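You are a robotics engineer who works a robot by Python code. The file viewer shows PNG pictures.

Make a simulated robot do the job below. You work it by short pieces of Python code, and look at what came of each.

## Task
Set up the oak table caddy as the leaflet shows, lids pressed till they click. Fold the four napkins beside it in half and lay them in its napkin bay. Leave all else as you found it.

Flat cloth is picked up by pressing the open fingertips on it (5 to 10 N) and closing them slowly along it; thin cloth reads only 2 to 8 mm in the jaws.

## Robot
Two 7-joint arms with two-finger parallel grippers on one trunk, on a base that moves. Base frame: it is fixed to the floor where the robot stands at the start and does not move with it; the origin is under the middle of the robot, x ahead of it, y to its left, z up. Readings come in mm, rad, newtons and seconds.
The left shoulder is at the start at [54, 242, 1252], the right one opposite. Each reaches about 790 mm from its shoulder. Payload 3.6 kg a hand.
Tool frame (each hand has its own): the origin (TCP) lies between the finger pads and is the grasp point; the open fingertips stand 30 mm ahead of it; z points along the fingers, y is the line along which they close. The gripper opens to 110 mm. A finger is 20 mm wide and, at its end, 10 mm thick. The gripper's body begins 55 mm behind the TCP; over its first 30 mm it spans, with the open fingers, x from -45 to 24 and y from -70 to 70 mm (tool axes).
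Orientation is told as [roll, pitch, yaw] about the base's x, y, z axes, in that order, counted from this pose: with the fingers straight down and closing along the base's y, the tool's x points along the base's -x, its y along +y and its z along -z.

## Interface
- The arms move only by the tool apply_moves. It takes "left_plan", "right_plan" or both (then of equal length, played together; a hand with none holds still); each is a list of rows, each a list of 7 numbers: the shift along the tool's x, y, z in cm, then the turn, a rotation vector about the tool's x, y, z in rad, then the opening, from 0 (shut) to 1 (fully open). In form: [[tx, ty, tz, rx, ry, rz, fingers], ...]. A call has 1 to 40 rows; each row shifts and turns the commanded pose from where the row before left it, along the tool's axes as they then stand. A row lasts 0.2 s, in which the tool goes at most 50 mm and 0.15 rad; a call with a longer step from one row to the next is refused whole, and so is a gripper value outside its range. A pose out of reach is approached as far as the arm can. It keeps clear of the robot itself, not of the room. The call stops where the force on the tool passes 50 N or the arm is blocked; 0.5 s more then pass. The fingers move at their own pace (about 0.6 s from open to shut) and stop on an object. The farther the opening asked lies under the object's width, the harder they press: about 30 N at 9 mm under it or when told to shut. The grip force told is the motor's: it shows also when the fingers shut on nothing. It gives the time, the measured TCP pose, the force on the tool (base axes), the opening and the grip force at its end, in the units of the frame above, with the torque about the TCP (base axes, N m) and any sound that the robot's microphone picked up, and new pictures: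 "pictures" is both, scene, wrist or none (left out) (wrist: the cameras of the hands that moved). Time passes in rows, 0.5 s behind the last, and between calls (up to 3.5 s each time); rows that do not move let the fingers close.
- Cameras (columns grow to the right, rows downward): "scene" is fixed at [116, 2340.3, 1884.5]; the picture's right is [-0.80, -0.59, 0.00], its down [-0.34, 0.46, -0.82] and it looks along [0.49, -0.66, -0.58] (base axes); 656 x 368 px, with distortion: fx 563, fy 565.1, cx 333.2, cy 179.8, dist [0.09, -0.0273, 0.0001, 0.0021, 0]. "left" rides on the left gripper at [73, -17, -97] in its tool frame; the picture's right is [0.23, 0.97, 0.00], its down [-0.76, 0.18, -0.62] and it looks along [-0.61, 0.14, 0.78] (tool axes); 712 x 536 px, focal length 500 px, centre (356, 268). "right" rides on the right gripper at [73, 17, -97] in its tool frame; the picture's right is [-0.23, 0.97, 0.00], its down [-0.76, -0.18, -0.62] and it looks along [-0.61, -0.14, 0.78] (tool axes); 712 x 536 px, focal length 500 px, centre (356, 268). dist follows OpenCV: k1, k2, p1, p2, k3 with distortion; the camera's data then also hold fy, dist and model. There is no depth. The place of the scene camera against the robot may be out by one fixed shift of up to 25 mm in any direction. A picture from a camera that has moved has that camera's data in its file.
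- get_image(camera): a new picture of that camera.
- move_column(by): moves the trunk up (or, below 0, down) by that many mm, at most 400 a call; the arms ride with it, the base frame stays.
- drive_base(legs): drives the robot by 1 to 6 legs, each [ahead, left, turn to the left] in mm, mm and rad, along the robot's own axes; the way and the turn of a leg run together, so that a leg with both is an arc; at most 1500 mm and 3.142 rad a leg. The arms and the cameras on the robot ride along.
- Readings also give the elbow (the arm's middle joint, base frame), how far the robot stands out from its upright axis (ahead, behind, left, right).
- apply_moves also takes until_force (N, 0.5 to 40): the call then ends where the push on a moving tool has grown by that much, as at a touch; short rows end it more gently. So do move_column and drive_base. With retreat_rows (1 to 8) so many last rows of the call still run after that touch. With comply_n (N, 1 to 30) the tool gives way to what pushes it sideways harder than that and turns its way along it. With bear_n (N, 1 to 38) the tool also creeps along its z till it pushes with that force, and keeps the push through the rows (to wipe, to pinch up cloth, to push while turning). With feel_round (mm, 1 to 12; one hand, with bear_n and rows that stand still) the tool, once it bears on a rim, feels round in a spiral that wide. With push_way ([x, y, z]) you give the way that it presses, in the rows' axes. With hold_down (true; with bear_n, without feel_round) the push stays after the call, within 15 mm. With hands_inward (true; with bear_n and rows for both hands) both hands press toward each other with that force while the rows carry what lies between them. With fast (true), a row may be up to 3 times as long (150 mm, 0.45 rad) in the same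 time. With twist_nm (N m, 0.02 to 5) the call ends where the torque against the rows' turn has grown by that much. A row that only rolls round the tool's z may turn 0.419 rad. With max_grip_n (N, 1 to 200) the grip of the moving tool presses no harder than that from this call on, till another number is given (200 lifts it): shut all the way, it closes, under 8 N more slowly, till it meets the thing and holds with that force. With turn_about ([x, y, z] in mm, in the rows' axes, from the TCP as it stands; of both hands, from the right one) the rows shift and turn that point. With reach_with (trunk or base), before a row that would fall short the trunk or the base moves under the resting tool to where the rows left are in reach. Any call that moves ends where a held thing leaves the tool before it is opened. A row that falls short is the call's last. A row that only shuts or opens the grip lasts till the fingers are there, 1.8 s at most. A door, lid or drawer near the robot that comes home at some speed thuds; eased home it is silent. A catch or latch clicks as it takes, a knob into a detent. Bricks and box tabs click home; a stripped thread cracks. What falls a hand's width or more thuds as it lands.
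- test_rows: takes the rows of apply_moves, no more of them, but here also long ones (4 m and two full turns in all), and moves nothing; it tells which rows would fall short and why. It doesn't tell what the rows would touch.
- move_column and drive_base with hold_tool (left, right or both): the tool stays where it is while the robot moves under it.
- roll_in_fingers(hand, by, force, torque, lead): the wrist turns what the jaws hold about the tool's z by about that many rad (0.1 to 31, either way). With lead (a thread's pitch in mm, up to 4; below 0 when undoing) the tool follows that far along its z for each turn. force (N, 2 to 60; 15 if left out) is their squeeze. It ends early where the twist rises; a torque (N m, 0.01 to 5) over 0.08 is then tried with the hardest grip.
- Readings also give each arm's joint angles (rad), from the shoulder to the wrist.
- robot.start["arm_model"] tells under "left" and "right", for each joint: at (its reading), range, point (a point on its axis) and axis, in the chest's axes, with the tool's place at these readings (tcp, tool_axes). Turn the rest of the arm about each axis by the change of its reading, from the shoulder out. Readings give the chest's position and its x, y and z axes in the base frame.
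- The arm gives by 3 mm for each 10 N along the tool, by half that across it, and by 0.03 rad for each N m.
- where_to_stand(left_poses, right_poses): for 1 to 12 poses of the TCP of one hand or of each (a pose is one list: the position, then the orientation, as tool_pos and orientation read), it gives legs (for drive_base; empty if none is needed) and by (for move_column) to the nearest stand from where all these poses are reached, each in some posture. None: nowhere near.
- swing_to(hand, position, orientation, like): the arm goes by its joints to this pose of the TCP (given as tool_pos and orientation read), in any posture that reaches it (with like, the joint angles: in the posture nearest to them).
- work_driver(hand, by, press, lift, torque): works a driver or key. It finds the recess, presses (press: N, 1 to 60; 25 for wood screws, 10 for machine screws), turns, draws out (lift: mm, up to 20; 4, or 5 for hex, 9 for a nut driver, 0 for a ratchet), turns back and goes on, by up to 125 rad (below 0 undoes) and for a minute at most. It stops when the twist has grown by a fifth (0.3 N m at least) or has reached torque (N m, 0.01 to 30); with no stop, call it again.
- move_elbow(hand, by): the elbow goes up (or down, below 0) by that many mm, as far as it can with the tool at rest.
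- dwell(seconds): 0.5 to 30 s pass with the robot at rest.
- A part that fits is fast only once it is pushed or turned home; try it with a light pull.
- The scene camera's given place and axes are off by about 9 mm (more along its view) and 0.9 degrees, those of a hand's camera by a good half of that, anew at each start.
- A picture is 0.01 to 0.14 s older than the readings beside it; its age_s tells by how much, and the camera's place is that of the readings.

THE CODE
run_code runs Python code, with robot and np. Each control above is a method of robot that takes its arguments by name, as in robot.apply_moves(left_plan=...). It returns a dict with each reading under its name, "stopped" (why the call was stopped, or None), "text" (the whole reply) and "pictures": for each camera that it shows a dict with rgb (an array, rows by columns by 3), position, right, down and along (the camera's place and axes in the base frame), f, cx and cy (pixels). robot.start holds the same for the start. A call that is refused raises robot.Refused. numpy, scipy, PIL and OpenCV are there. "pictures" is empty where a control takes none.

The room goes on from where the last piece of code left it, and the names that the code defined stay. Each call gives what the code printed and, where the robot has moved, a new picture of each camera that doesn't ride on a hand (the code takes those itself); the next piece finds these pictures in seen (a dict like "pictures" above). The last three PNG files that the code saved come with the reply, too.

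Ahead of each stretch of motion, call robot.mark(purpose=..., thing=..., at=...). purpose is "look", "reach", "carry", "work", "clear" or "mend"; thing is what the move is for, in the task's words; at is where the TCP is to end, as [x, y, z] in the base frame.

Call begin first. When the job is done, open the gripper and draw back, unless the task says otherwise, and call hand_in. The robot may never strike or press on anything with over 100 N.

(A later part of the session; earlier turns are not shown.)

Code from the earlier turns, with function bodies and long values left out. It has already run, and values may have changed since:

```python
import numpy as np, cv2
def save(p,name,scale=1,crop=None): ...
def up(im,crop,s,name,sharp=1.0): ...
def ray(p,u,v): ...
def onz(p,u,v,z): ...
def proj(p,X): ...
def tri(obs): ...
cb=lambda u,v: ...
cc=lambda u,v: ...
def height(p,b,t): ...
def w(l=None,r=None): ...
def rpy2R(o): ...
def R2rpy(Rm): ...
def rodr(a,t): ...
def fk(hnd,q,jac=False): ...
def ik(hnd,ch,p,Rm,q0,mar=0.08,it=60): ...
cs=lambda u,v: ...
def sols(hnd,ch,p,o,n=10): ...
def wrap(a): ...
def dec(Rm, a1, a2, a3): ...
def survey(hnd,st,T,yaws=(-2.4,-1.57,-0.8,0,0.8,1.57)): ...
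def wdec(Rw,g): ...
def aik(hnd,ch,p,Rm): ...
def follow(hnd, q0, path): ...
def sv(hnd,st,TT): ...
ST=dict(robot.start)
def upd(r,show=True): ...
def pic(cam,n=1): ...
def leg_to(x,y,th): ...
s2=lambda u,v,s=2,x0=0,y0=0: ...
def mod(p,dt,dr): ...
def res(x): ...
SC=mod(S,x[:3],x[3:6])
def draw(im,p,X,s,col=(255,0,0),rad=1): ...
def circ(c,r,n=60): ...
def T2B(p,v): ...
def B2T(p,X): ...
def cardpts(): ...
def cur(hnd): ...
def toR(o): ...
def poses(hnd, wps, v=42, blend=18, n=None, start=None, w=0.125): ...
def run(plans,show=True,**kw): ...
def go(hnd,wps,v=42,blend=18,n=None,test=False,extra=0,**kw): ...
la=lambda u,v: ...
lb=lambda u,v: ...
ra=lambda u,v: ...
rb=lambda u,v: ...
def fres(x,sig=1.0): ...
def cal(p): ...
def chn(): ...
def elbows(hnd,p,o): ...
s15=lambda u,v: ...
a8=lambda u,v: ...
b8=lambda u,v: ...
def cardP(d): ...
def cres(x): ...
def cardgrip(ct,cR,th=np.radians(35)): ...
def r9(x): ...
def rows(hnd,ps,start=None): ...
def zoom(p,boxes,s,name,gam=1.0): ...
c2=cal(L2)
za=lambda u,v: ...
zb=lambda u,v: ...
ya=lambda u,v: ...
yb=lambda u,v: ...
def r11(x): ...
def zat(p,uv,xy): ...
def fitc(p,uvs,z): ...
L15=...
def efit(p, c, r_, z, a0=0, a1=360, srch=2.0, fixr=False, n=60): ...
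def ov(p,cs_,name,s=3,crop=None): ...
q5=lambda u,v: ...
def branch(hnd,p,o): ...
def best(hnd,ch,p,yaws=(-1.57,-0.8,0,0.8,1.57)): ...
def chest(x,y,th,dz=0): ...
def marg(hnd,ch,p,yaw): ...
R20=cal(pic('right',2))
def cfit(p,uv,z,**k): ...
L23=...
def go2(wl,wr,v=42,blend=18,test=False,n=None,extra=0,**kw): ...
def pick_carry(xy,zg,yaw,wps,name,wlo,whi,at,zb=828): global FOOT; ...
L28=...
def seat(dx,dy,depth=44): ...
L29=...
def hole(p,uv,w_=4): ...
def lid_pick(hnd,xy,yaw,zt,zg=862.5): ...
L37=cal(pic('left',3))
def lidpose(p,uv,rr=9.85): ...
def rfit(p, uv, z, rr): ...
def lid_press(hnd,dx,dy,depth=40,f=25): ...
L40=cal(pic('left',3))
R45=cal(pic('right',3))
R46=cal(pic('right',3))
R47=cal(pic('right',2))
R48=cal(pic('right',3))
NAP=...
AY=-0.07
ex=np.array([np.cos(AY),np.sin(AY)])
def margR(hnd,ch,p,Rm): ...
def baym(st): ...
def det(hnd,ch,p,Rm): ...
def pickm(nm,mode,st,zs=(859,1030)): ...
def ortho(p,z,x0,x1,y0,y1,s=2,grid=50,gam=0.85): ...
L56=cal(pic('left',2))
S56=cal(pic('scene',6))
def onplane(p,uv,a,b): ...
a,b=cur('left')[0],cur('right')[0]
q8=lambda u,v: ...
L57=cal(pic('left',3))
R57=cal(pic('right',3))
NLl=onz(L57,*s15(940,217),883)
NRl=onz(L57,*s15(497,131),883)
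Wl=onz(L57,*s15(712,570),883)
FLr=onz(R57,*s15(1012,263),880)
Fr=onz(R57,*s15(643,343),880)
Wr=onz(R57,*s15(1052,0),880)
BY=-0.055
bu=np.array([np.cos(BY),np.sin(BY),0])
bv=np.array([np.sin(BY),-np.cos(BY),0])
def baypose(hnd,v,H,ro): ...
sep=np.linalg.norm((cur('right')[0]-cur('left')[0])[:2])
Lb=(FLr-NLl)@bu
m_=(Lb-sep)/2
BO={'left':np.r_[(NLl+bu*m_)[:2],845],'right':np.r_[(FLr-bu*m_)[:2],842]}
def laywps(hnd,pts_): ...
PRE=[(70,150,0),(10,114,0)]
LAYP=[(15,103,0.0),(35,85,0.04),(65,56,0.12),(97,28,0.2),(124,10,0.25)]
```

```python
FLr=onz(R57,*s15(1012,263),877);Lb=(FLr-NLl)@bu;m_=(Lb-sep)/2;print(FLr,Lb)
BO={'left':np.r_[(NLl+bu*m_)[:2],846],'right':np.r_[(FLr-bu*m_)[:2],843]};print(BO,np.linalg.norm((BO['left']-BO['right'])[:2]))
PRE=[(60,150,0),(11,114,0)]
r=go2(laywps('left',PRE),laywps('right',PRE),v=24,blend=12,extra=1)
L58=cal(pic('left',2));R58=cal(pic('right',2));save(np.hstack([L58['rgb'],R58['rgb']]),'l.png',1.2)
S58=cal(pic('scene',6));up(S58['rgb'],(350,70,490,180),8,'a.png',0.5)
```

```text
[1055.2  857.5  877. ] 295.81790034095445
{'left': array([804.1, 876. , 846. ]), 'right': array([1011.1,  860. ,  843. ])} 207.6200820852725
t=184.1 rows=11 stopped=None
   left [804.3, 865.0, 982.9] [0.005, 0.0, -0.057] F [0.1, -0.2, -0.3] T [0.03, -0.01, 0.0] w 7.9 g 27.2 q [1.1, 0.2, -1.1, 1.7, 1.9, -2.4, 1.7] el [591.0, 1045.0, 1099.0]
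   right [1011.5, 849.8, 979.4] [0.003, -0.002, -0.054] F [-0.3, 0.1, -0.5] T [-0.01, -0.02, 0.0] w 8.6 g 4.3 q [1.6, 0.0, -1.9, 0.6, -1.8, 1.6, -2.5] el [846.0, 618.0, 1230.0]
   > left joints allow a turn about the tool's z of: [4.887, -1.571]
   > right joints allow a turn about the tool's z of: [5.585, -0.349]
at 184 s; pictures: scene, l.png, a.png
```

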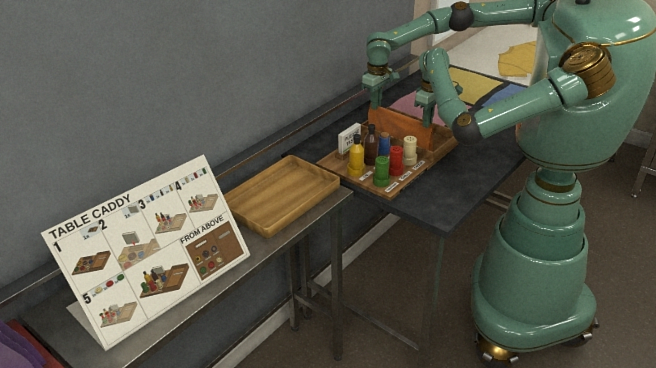

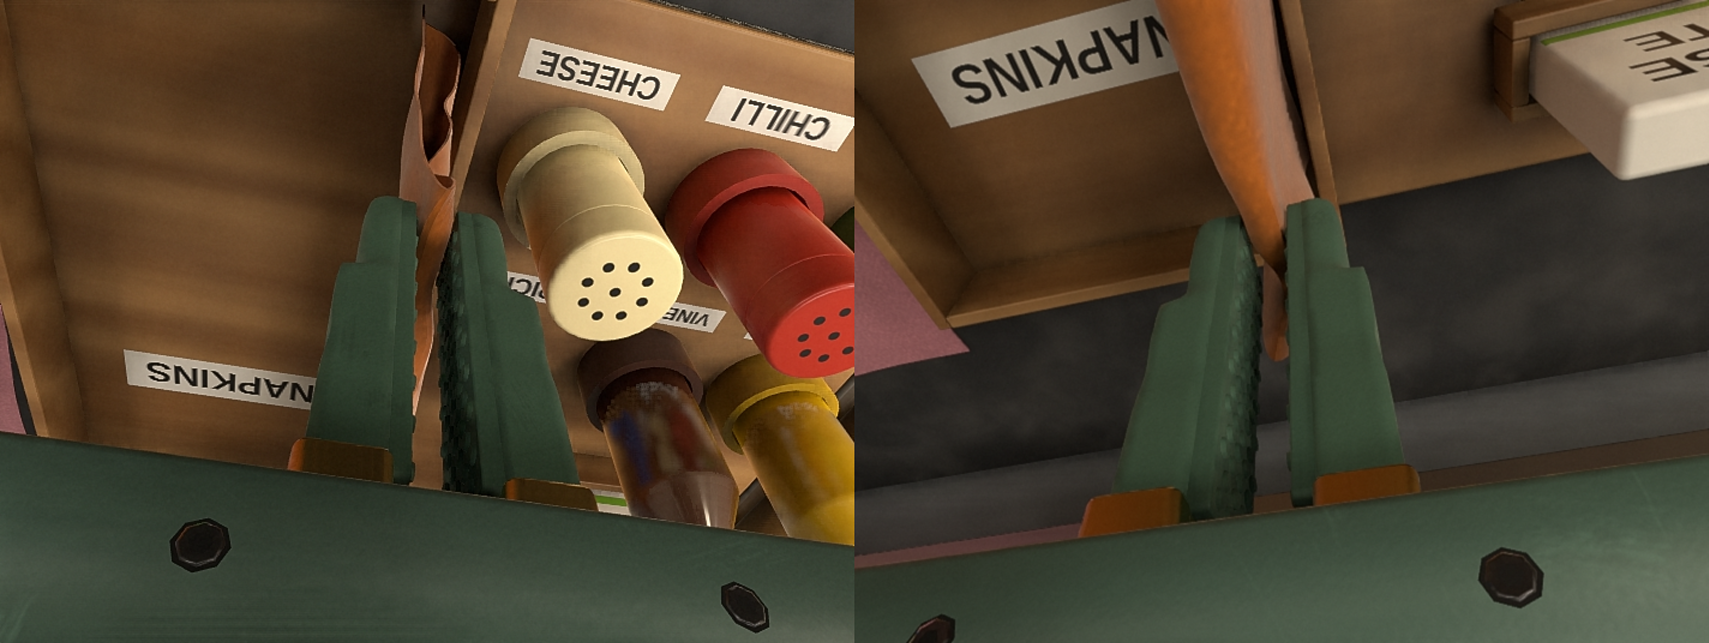

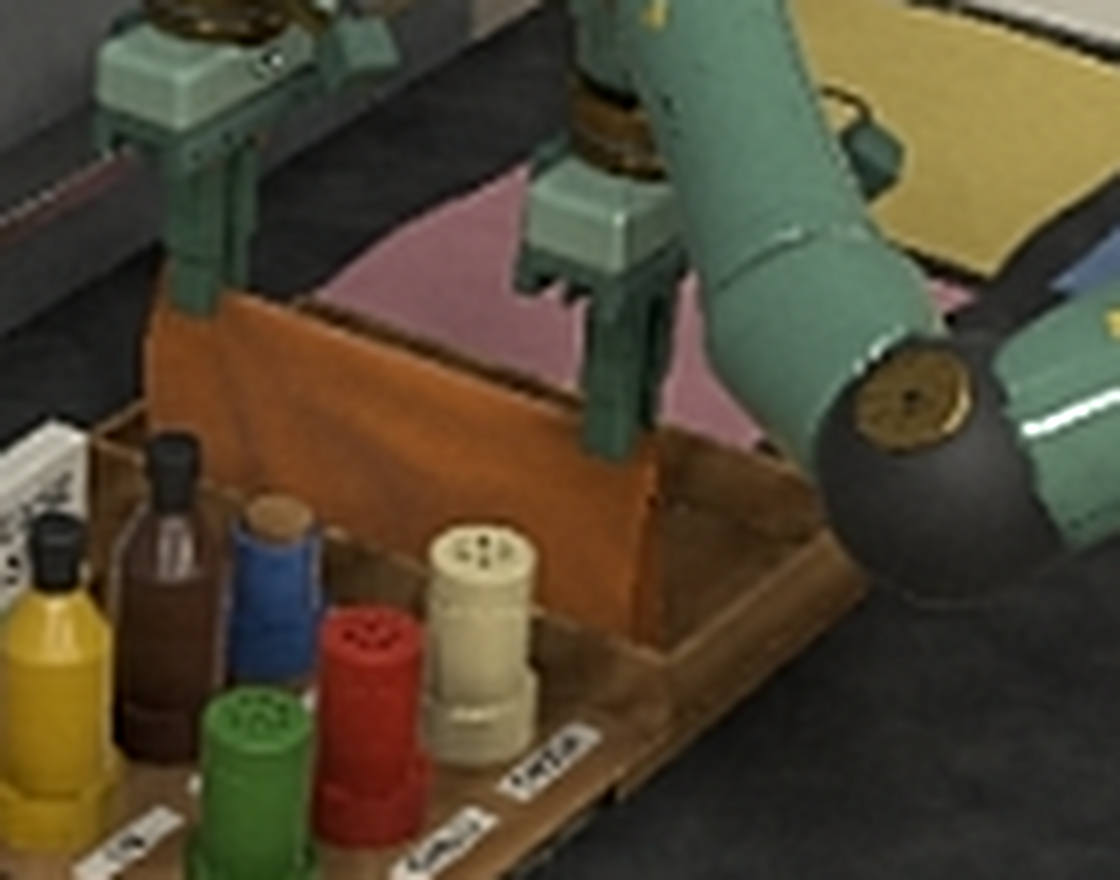

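```python
g=lambda p:cv2.resize((np.clip(p['rgb'][0:180,300:440]/255.,0,1)**0.6*255).astype(np.uint8),None,fx=6,fy=6,interpolation=cv2.INTER_CUBIC)
save(np.hstack([g(L57),g(L58)]),'a.png')
```

```text
at 184 s; pictures: a.png
```

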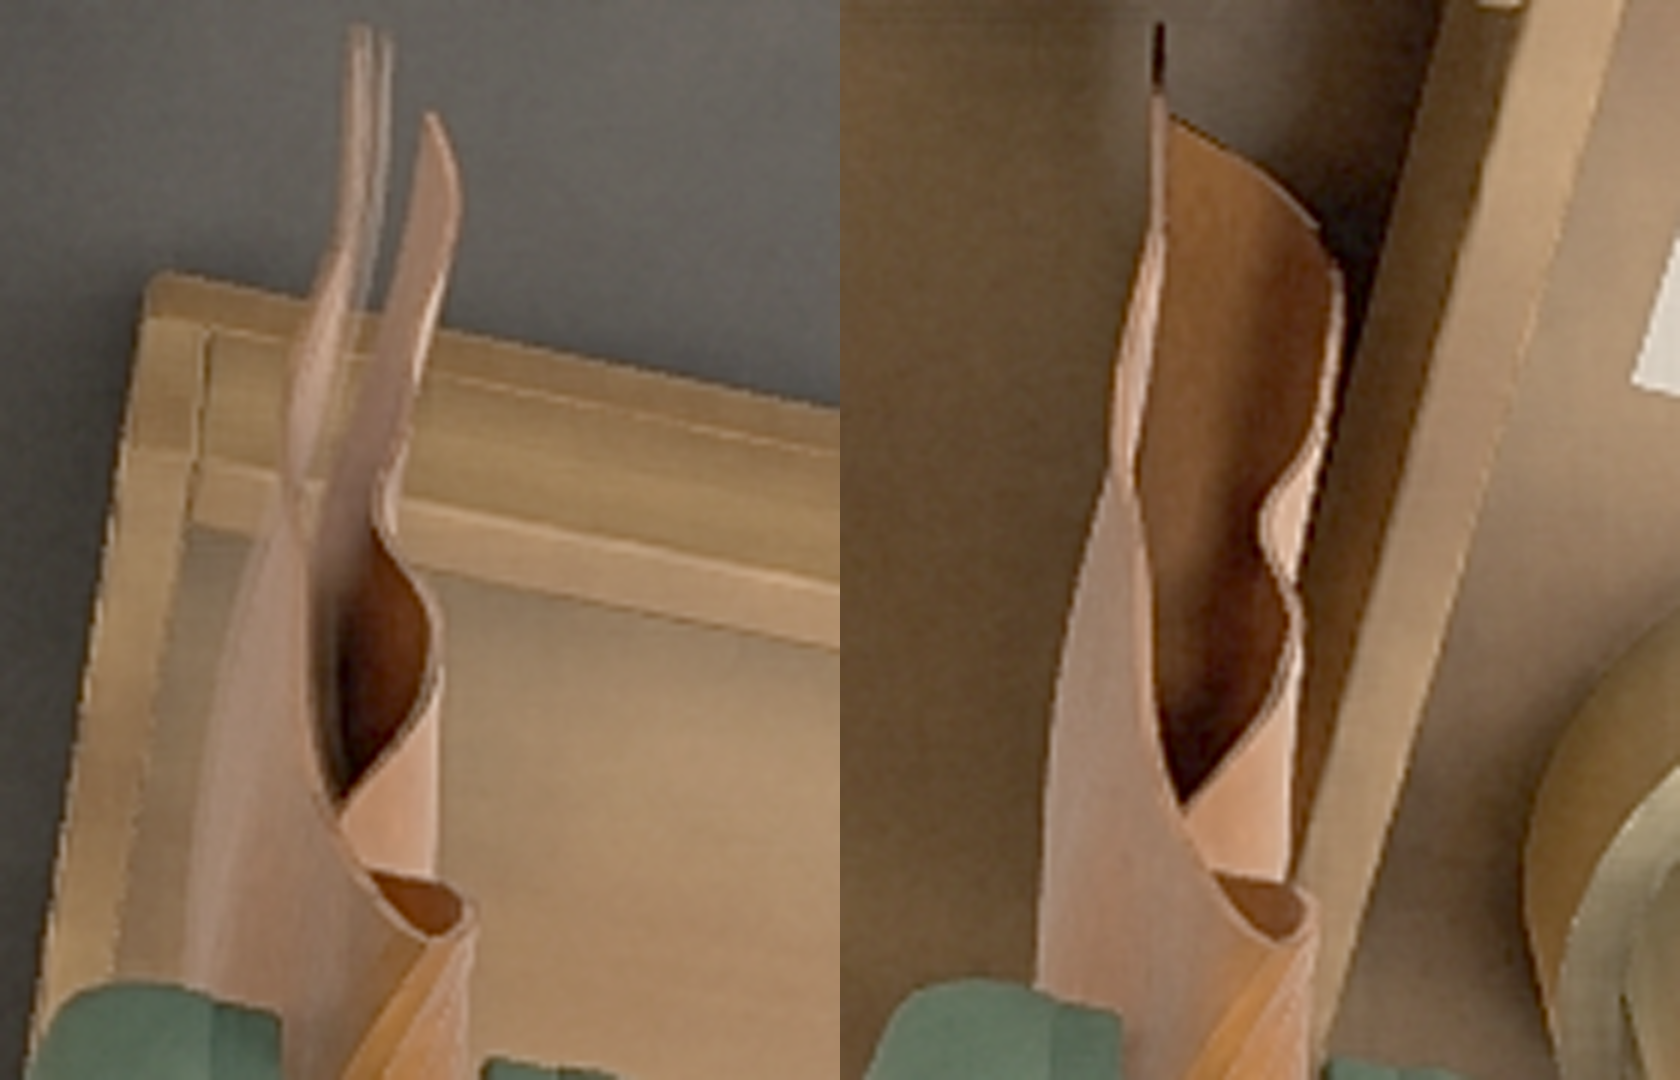

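```python
LAYP=[(9,127,0),(24,117,0.0),(43,95,0.04),(70,65,0.1),(99,33,0.17),(122,10,0.22)]
go2(laywps('left',LAYP),laywps('right',LAYP),v=10,blend=4,test=True)
r=go2(laywps('left',LAYP),laywps('right',LAYP),v=10,blend=4)
L59=cal(pic('left',2));R59=cal(pic('right',2));save(np.hstack([L59['rgb'],R59['rgb']]),'l.png',1.2)
S59=cal(pic('scene',6));up(S59['rgb'],(350,70,490,180),8,'a.png',0.5)
```

```text
every row is in reach
t=188.6 rows=20 stopped=None
   left [797.6, 749.5, 877.8] [0.216, 0.002, -0.054] F [0.3, 0.2, -0.5] T [-0.02, -0.01, 0.0] w 7.9 g 27.8 q [0.9, -0.1, -1.4, 1.4, 1.5, -2.3, 1.7] el [605.0, 927.0, 1055.0]
   right [1003.2, 733.3, 875.1] [0.216, -0.002, -0.056] F [-0.6, -0.2, -0.2] T [0.03, 0.0, 0.0] w 8.6 g 5.0 q [1.4, 0.5, -1.8, 1.3, -1.9, 1.1, -2.2] el [883.0, 457.0, 1183.0]
   > left joints allow a turn about the tool's z of: [4.712, -1.222]
   > right joints allow a turn about the tool's z of: [5.585, -0.698]
at 189 s; pictures: scene, l.png, a.png
```

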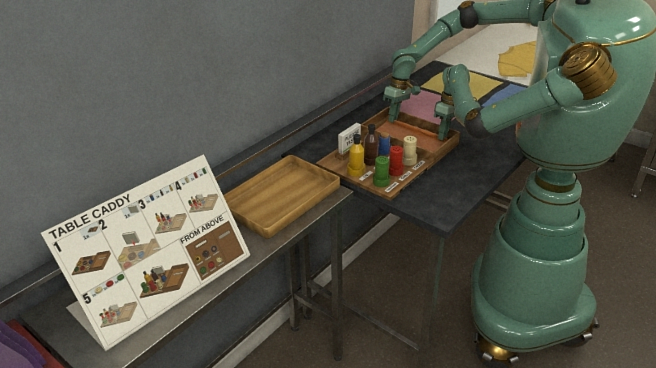

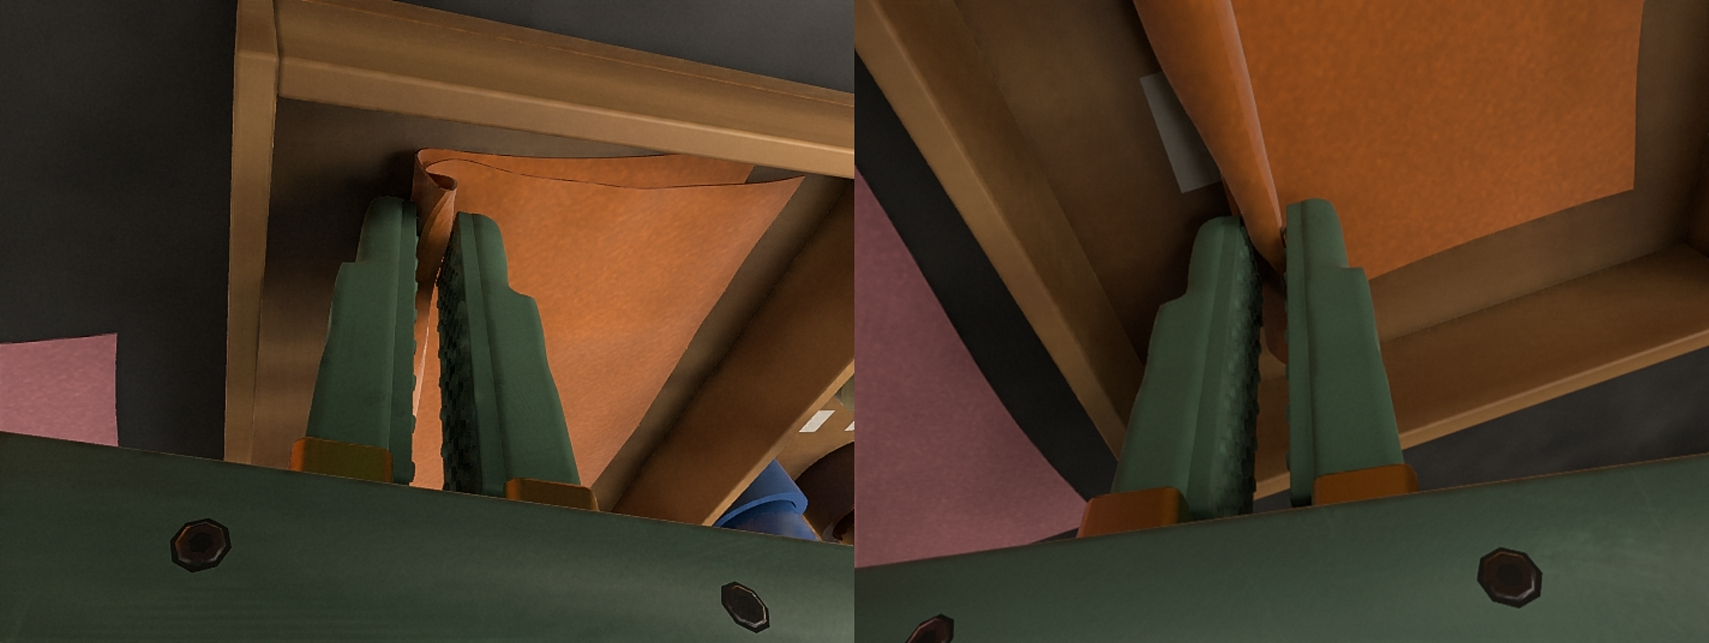

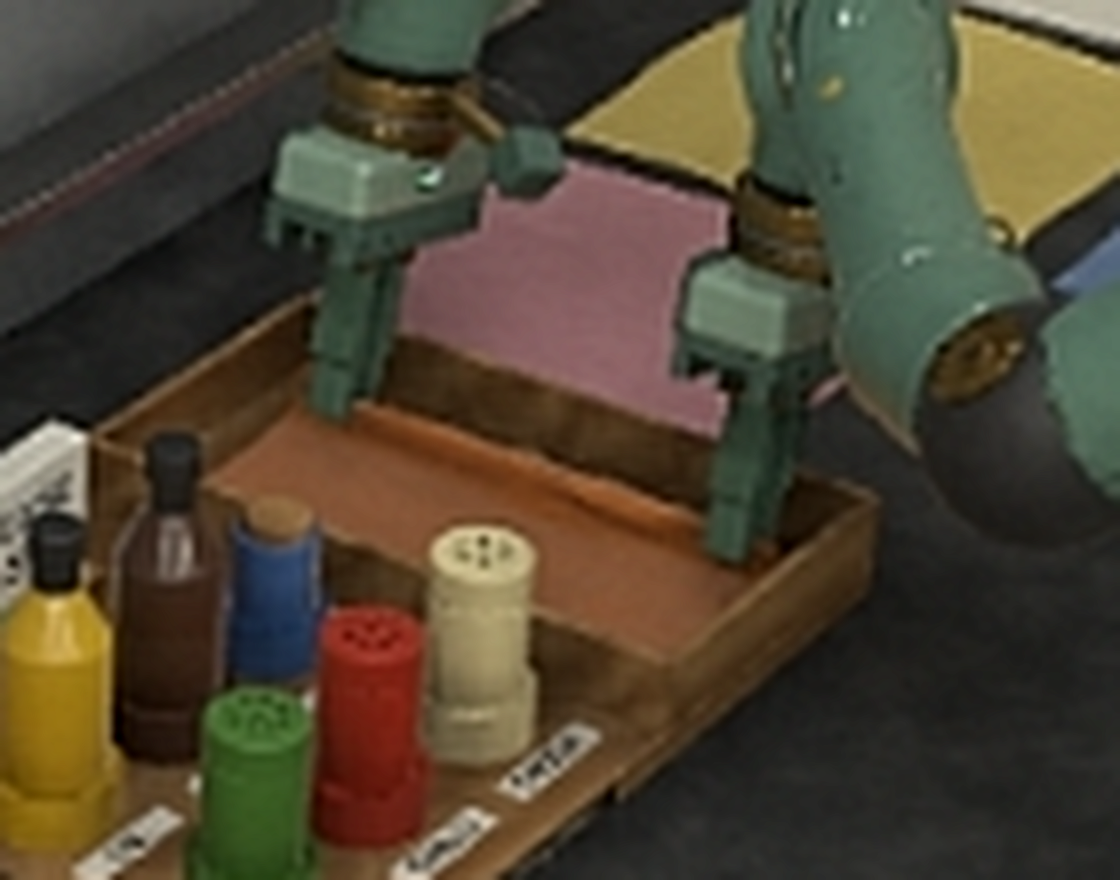

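```python
r=go2(laywps('left',[(127,10,0.22)]),laywps('right',[(127,10,0.22)]),n=1)
robot.mark(purpose='clear',thing='orange napkin',at=[1000,720,960])
o=20/110
r=run({'left':[[0]*6+[o]],'right':[[0]*6+[o]]})
L60=cal(pic('left',2));R60=cal(pic('right',2));save(np.hstack([L60['rgb'],R60['rgb']]),'a.png',1.2)
UP=[(134,40,0.2),(130,100,0.05)]
r=go2(laywps('left',UP),laywps('right',UP),v=20,blend=8)
L61=cal(pic('left',2));R61=cal(pic('right',2));save(np.hstack([L61['rgb'],R61['rgb']]),'l.png',1.2)
S61=cal(pic('scene',6));up(S61['rgb'],(350,70,490,180),8,'b.png',0.5)
```

```text
t=189.3 rows=1 stopped=None
   left [796.5, 744.5, 877.4] [0.222, -0.005, -0.054] F [1.3, 0.3, -0.9] T [-0.03, -0.07, -0.01] w 7.9 g 27.3 q [0.9, -0.2, -1.4, 1.4, 1.5, -2.3, 1.7] el [606.0, 924.0, 1055.0]
   right [1004.5, 728.1, 874.3] [0.223, 0.005, -0.056] F [-2.0, 0.4, 0.0] T [-0.04, -0.02, -0.01] w 8.6 g 4.8 q [1.4, 0.5, -1.8, 1.3, -1.9, 1.1, -2.2] el [883.0, 452.0, 1182.0]
   > left joints allow a turn about the tool's z of: [4.712, -1.222]
   > right joints allow a turn about the tool's z of: [5.585, -0.698]
t=190.0 rows=1 stopped=None
   left [796.6, 743.8, 877.4] [0.22, -0.005, -0.054] F [-0.3, 0.4, -0.4] T [-0.04, -0.04, -0.01] w 19.8 g 0.0 q [0.9, -0.2, -1.4, 1.4, 1.5, -2.3, 1.7] el [606.0, 923.0, 1055.0]
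   right [1004.4, 727.4, 873.7] [0.222, 0.005, -0.056] F [-0.3, 0.3, -0.7] T [-0.02, -0.03, -0.01] w 19.5 g 0.1 q [1.4, 0.5, -1.8, 1.3, -1.9, 1.1, -2.2] el [883.0, 452.0, 1182.0]
   > left joints allow a turn about the tool's z of: [4.712, -1.222]
   > right joints allow a turn about the tool's z of: [5.585, -0.698]
t=192.3 rows=7 stopped=None
   left [797.6, 744.8, 967.8] [0.049, 0.003, -0.056] F [-0.1, -0.1, -0.3] T [0.02, 0.0, 0.0] w 19.8 g 0.0 q [1.1, -0.1, -1.3, 1.6, 1.9, -2.4, 1.9] el [630.0, 964.0, 1100.0]
   right [1003.7, 730.0, 965.3] [0.049, 0.0, -0.052] F [-0.2, 0.2, -0.5] T [-0.01, -0.03, -0.01] w 19.5 g 0.0 q [1.7, 0.5, -1.9, 1.3, -1.9, 1.4, -2.2] el [891.0, 469.0, 1246.0]
   > left joints allow a turn about the tool's z of: [5.061, -1.222]
   > right joints allow a turn about the tool's z of: [5.585, -0.698]
at 192 s; pictures: scene, a.png, l.png, b.png
```

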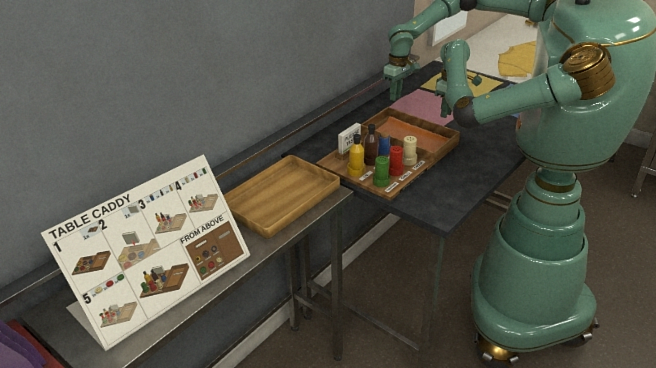

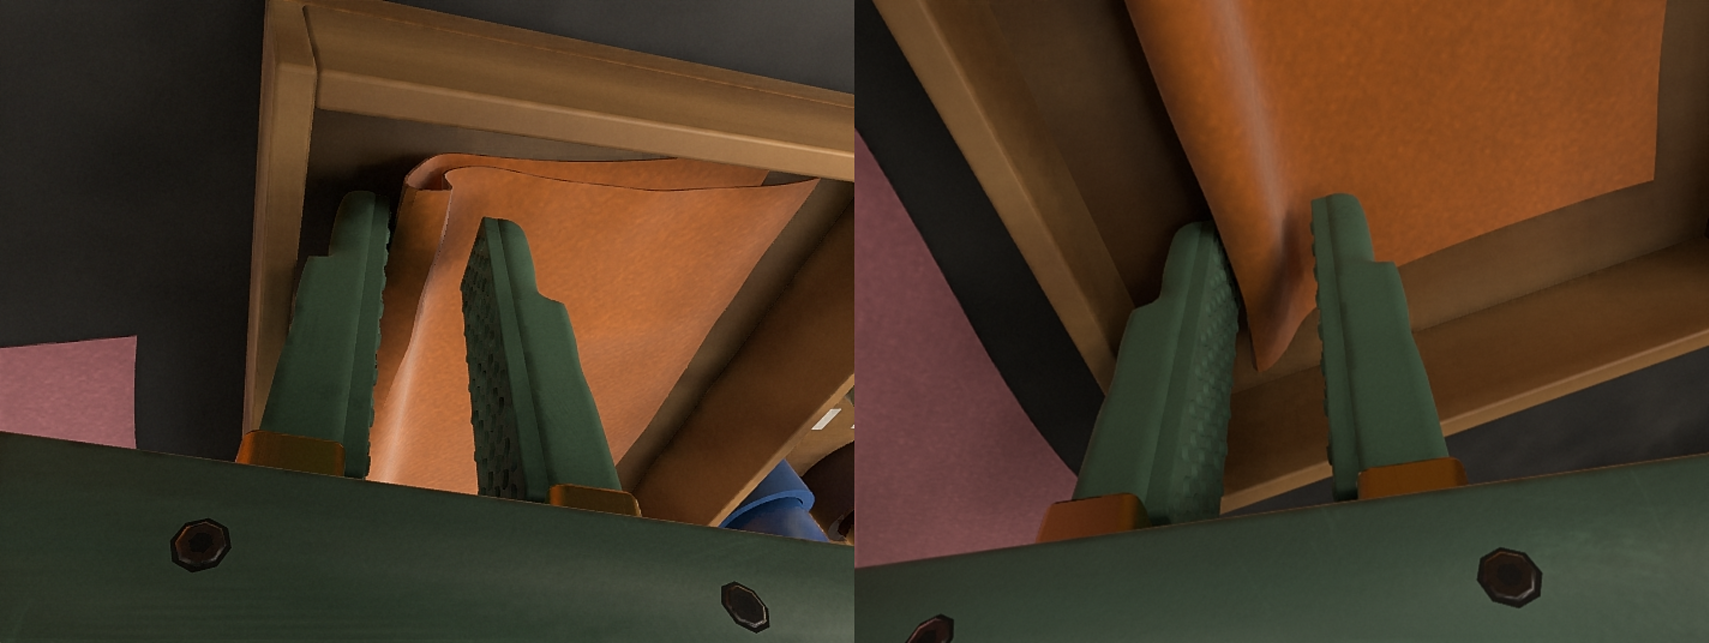

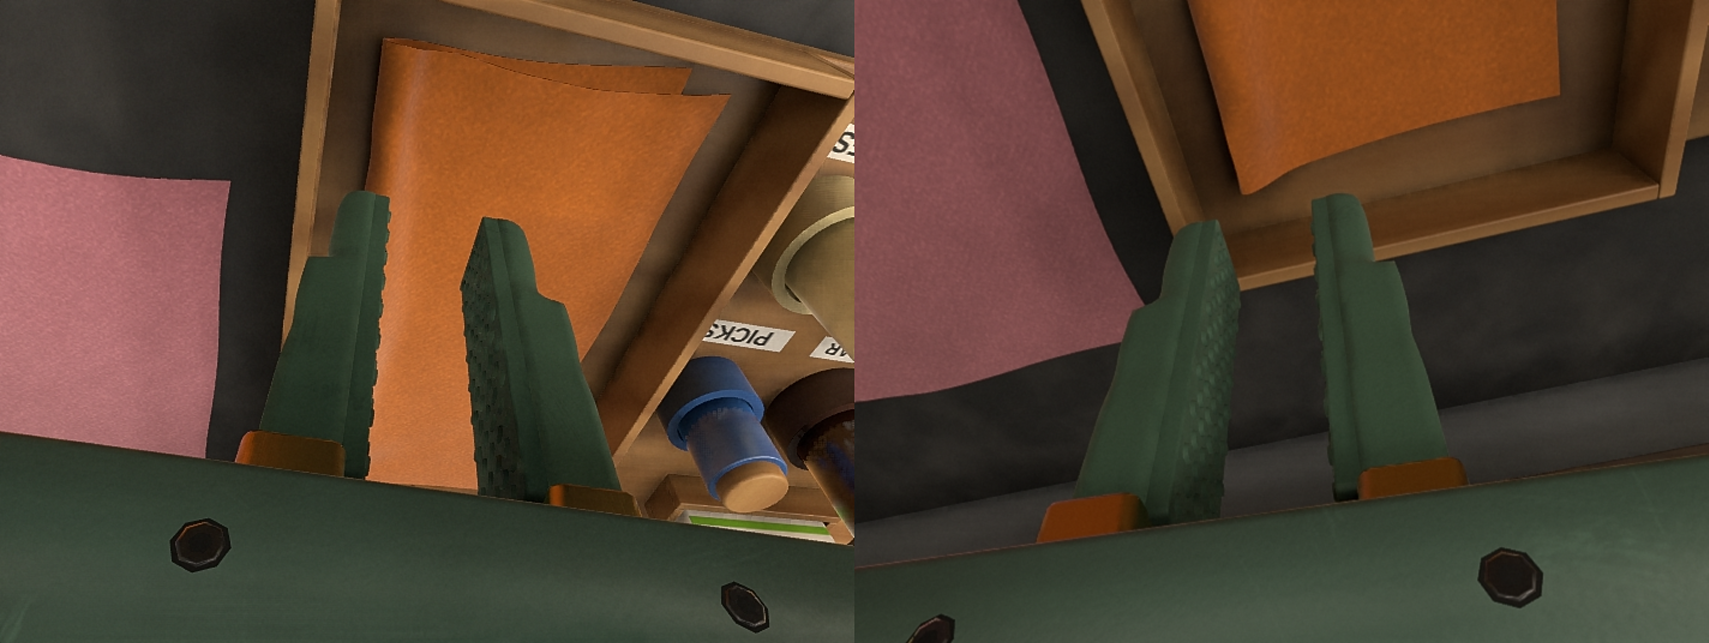

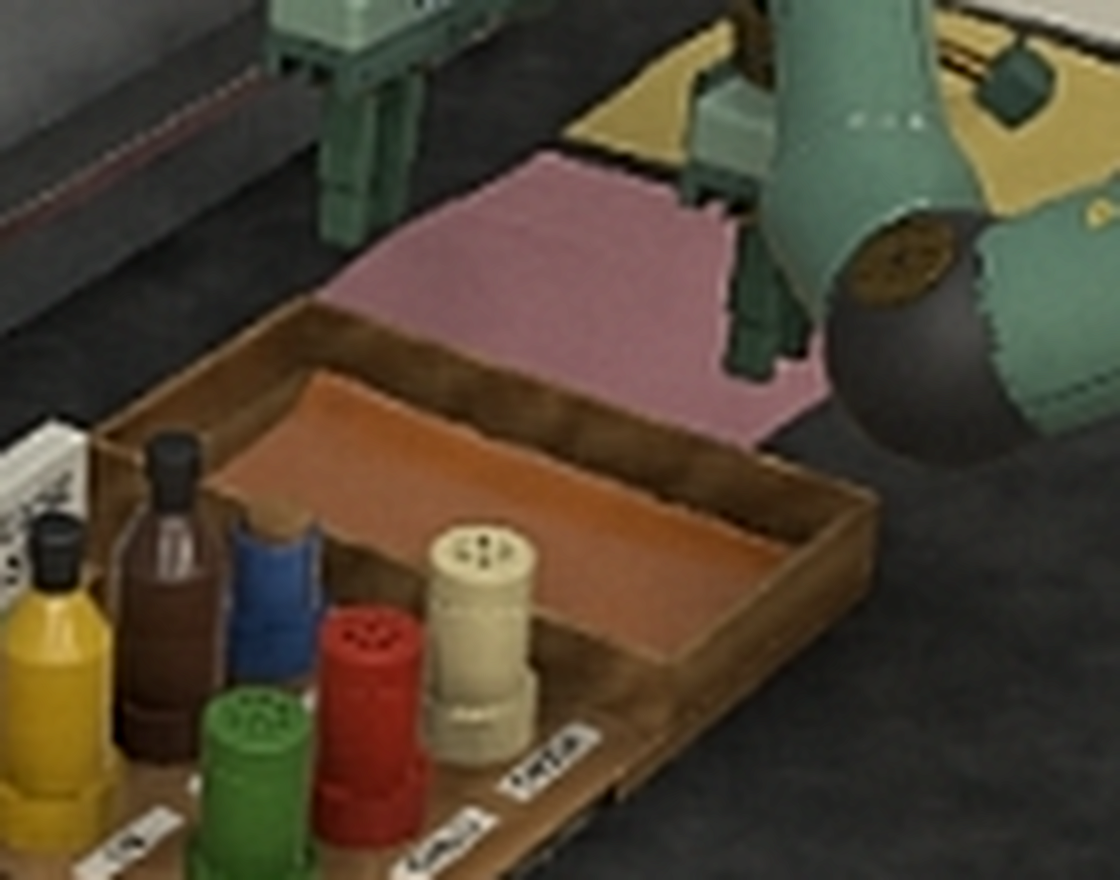

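```python
save(np.hstack([ortho(L61,850,740,1080,680,900,2.5),ortho(R61,847,740,1080,680,900,2.5)]),'a.png')
q=lambda u,v:s2(u,v,1.2);qr=lambda u,v:s2(u-854.4,v,1.2)
print('near top corner',tri([(L61,*q(731,94)),(L60,*q(820,178))]),'near low',onz(L61,*q(691,68),848))
print('near fold',tri([(L61,*q(384,38)),(SC,*s2(795,552,8,350,70))]))
print('far corner',tri([(R61,*qr(1560,95)),(R60,*qr(1654,180))]),'far fold',tri([(R61,*qr(1246,194)),(SC,*s2(316,371,8,350,70))]))
zoom(L61,[(290,10,430,110)],9,'b.png',0.7)
```

```text
near top corner (array([776. , 862.6, 844. ]), [0.4, 0.4]) near low [768.3 841.3 848. ]
near fold (array([772.3, 732.2, 859.4]), [0.2, 0.2])
far corner (array([1030.2,  837.4,  840.6]), [0.1, 0.1]) far fold (array([1023.1,  717.9,  861.9]), [0.8, 0.8])
at 192 s; pictures: a.png, b.png
```

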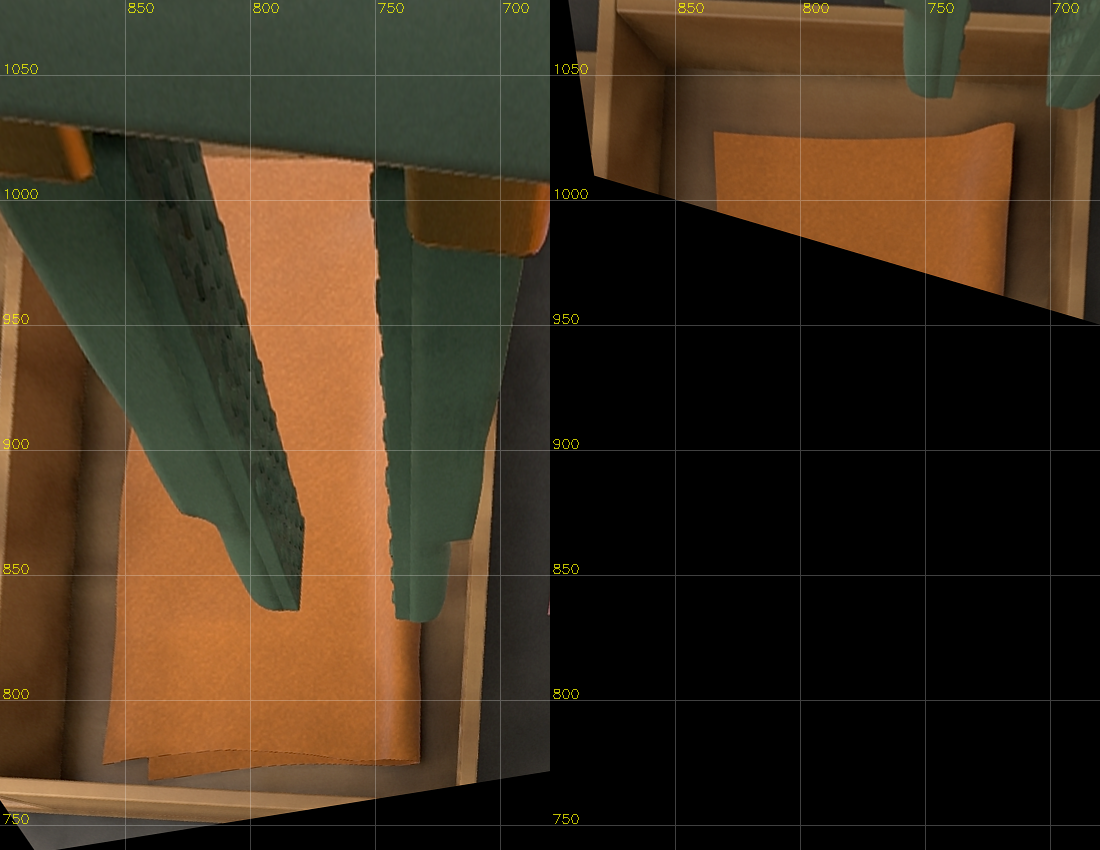

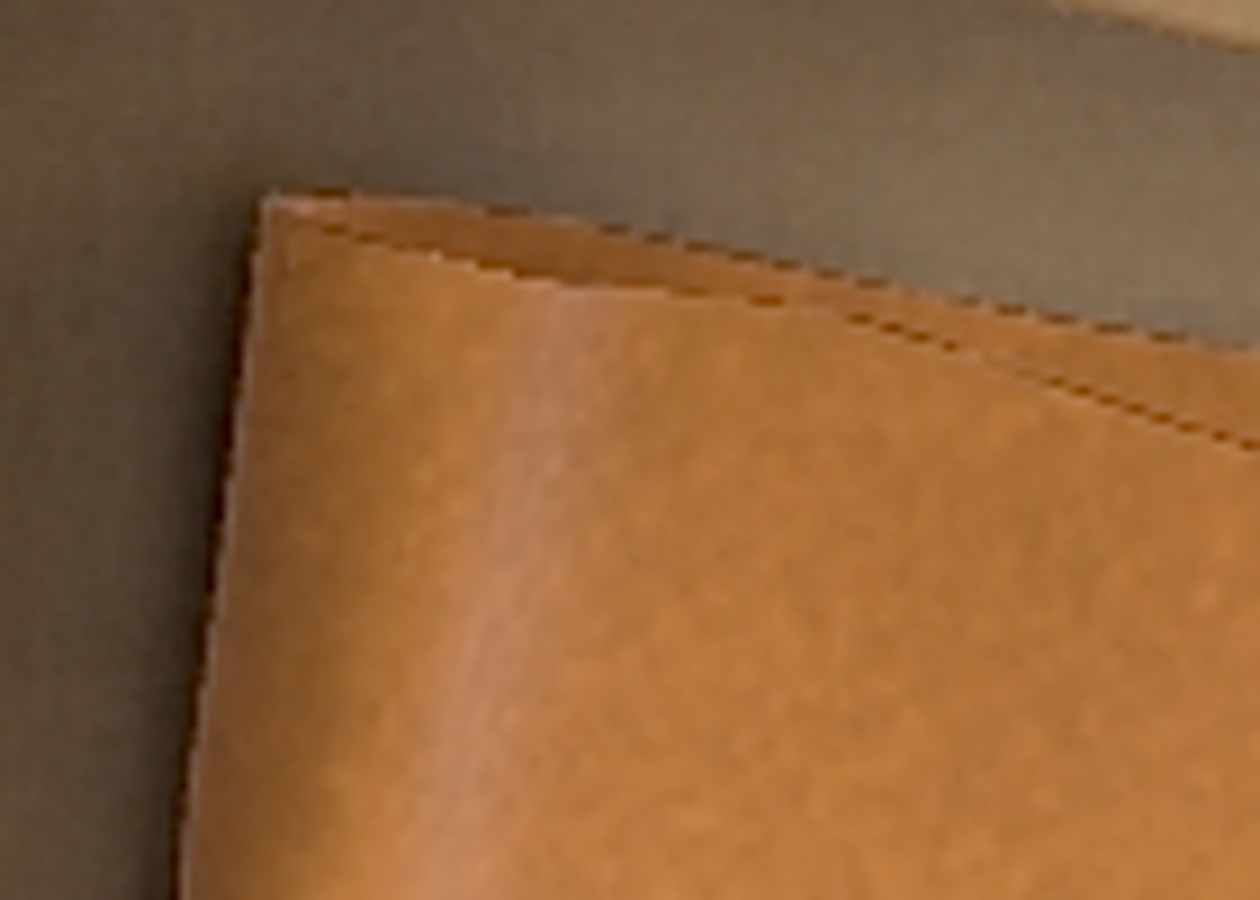

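```python
robot.mark(purpose='reach',thing='pink napkin',at=[1061,533,850])
r=upd(robot.drive_base(legs=[leg_to(421,478,0.44)]),False);print(r['stopped'],ST['robot x, y, heading'])
c=NAP['pink']
wl=[([*(c-120*ex),955],AY,44)];wr=[([*(c+80*ex),952],AY,44)]
go2(wl+[([*(c-100*ex),850],AY),([*(c-100*ex),1035],AY)],wr+[([*(c+103*ex),847],AY),([*(c+103*ex),1032],AY)],test=True)
r=go2(wl,wr,v=36)
L62=cal(pic('left',3));R62=cal(pic('right',3))
save(np.hstack([ortho(L62,828,800,1130,370,710),ortho(R62,826,800,1130,370,710)]),'a.png');save(np.hstack([L62['rgb'],R62['rgb']]),'l.png',1)
```

```text
None [424.1, 476.7, 0.442]
every row is in reach
t=195.6 rows=4 stopped=None
   left [841.3, 545.9, 954.9] [0.0, 0.004, -0.068] F [-0.1, 0.2, -0.3] T [-0.02, -0.01, 0.0] w 43.9 g 0.1 q [1.1, -0.2, -1.2, 1.3, 1.7, -2.3, 1.6] el [638.0, 746.0, 1098.0]
   right [1040.4, 531.2, 952.2] [-0.002, 0.003, -0.073] F [0.0, -0.1, -0.6] T [0.0, 0.0, 0.01] w 44.2 g 0.0 q [1.6, 0.4, -1.9, 1.1, -1.8, 1.4, -2.4] el [885.0, 306.0, 1237.0]
   > left joints allow a turn about the tool's z of: [4.538, -1.396]
   > right joints allow a turn about the tool's z of: [5.585, -0.524]
at 196 s; pictures: scene, a.png, l.png
```

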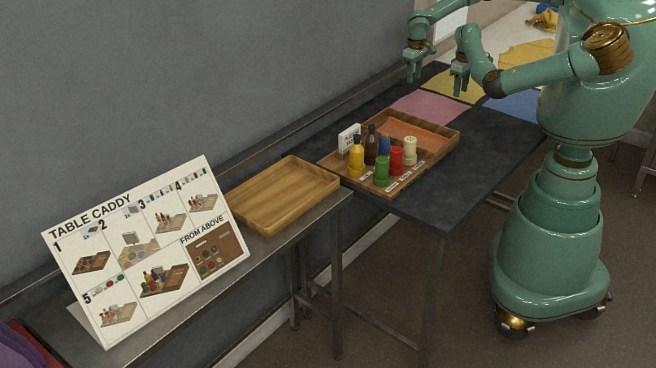

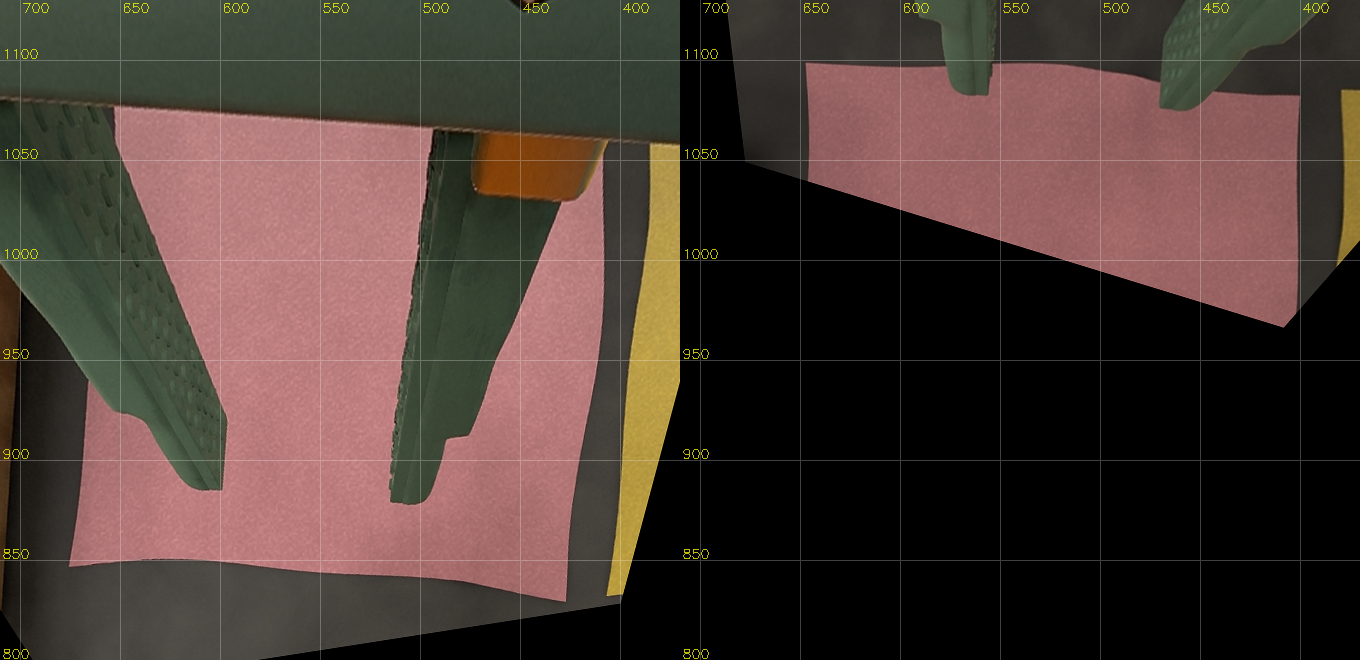

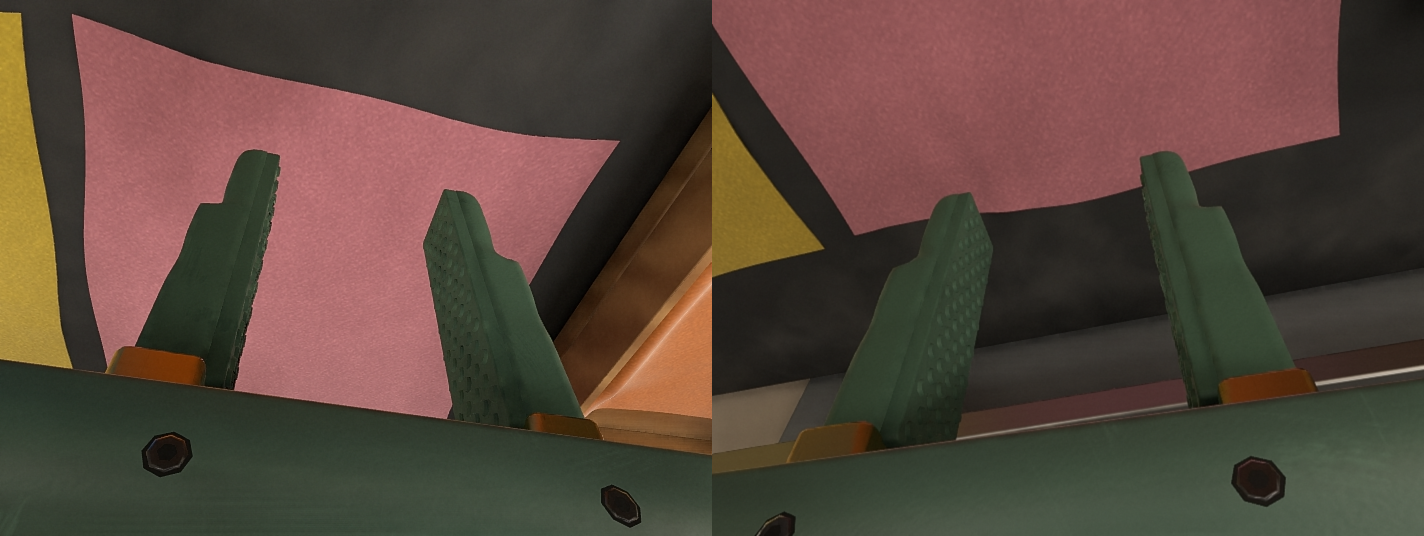

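```python
def touch(PL,PR,yaw,name,zl=855,zr=852,rl=0.0,rr=-0.012):
    Rl_=rodr([0,0,1],yaw)@rpy2R([rl,0,0]);Rr_=rodr([0,0,1],yaw)@rpy2R([rr,0,0])
    wl=[([*PL,zl+38],Rl_),([*PL,zl],Rl_)];wr=[([*PR,zr+38],Rr_),([*PR,zr],Rr_)]
    r=go2(wl,wr,v=28,blend=10)
    robot.mark(purpose='work',thing=name,at=[float(PR[0]),float(PR[1]),848])
    o=44/110
    r=run({'left':[[0]*6+[o]]*7,'right':[[0]*6+[o]]*7},bear_n=8)
    return bal()
def bal():
    out={}
    for hnd in('left','right'):
        Rm=cur(hnd)[1];F_=Rm.T@np.array(ST[hnd+'_contact_force']);T_=Rm.T@np.array(ST[hnd+'_torque'])
        out[hnd]=(round(float(-F_[2]),1),round(float(1000*(T_[0]+0.022*F_[1])/F_[2]),1) if abs(F_[2])>1 else None)
    print('push, offset along tool y',out);return out
def pinch():
    cl=[[0,0,0.001,0,0,0,w_/110] for w_ in (44,40,36,32,28,24,20,16,12.5)]+[[0]*7]*2
    return run({'left':cl,'right':cl},bear_n=8)
b=touch([869,551.2],[1073,526.5],-0.08,'pink napkin')
```

```text
t=197.2 rows=6 stopped=None
   left [869.3, 550.7, 855.2] [0.002, -0.005, -0.084] F [0.0, 0.0, 0.0] T [0.0, 0.01, 0.0] w 43.9 g 0.0 q [1.0, -0.3, -1.2, 0.9, 1.3, -1.8, 1.2] el [628.0, 709.0, 1080.0]
   right [1073.3, 527.0, 851.9] [-0.007, -0.004, -0.077] F [0.0, 0.2, -0.4] T [-0.03, 0.0, 0.01] w 44.2 g 0.1 q [1.4, 0.2, -1.9, 0.5, -1.7, 1.3, -2.7] el [858.0, 371.0, 1158.0]
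   > left joints allow a turn about the tool's z of: [4.189, -1.745]
   > right joints allow a turn about the tool's z of: [5.76, -0.175]
t=198.7 rows=7 stopped=None
   left [869.6, 551.0, 852.2] [-0.004, -0.009, -0.084] F [1.4, 0.3, 7.8] T [-0.13, 0.06, 0.03] w 43.9 g 0.0 q [1.0, -0.3, -1.2, 0.9, 1.3, -1.8, 1.1] el [628.0, 708.0, 1080.0]
   right [1073.2, 527.0, 849.3] [-0.011, -0.007, -0.077] F [0.3, 0.9, 7.6] T [-0.12, -0.03, 0.01] w 44.2 g 0.0 q [1.4, 0.2, -1.9, 0.5, -1.7, 1.3, -2.7] el [855.0, 376.0, 1155.0]
   > left joints allow a turn about the tool's z of: [4.014, -1.92]
   > right joints allow a turn about the tool's z of: [5.76, -0.175]
push, offset along tool y {'left': (7.8, -18.3), 'right': (7.6, -17.8)}
at 199 s; pictures: scene
```

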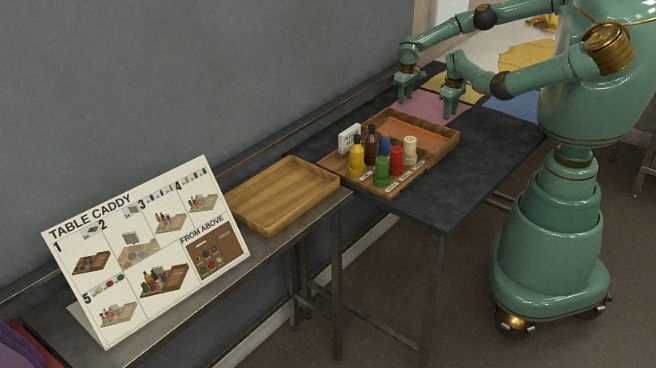

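```python
def pinch(b):
    pl={}
    for hnd in('left','right'):
        rx=float(np.clip(-b[hnd][1]*0.00025,-0.01,0.01))
        pl[hnd]=[[0,0,0,rx,0,0,0.4],[0,0,0.001,0,0,0,0.4],[0,0,0.001,0,0,0,0.4]]+[[0,0,0.001,0,0,0,w_/110] for w_ in (40,36,32,28,24,20,16,12.5)]+[[0]*7]*2
    return run(pl,bear_n=8)
r=pinch(b)
L63=cal(pic('left',2));R63=cal(pic('right',2));save(np.hstack([L63['rgb'],R63['rgb']]),'l.png',1.2)
S63=cal(pic('scene',6));up(S63['rgb'],(370,60,510,150),8,'a.png',0.5)
```

```text
t=207.9 rows=13 stopped=None
   left [869.2, 549.8, 852.1] [-0.004, -0.01, -0.084] F [0.9, 0.0, 7.2] T [0.0, 0.01, -0.01] w 2.0 g 30.2 q [1.0, -0.3, -1.2, 0.9, 1.3, -1.8, 1.1] el [627.0, 707.0, 1079.0]
   right [1073.3, 528.2, 849.1] [-0.009, -0.007, -0.08] F [-0.7, 0.5, 8.9] T [-0.07, -0.04, 0.01] w 8.6 g 14.9 q [1.4, 0.2, -1.9, 0.5, -1.7, 1.3, -2.7] el [854.0, 379.0, 1154.0]
   > left joints allow a turn about the tool's z of: [4.014, -1.92]
   > right joints allow a turn about the tool's z of: [5.76, -0.175]
at 208 s; pictures: scene, l.png, a.png
```

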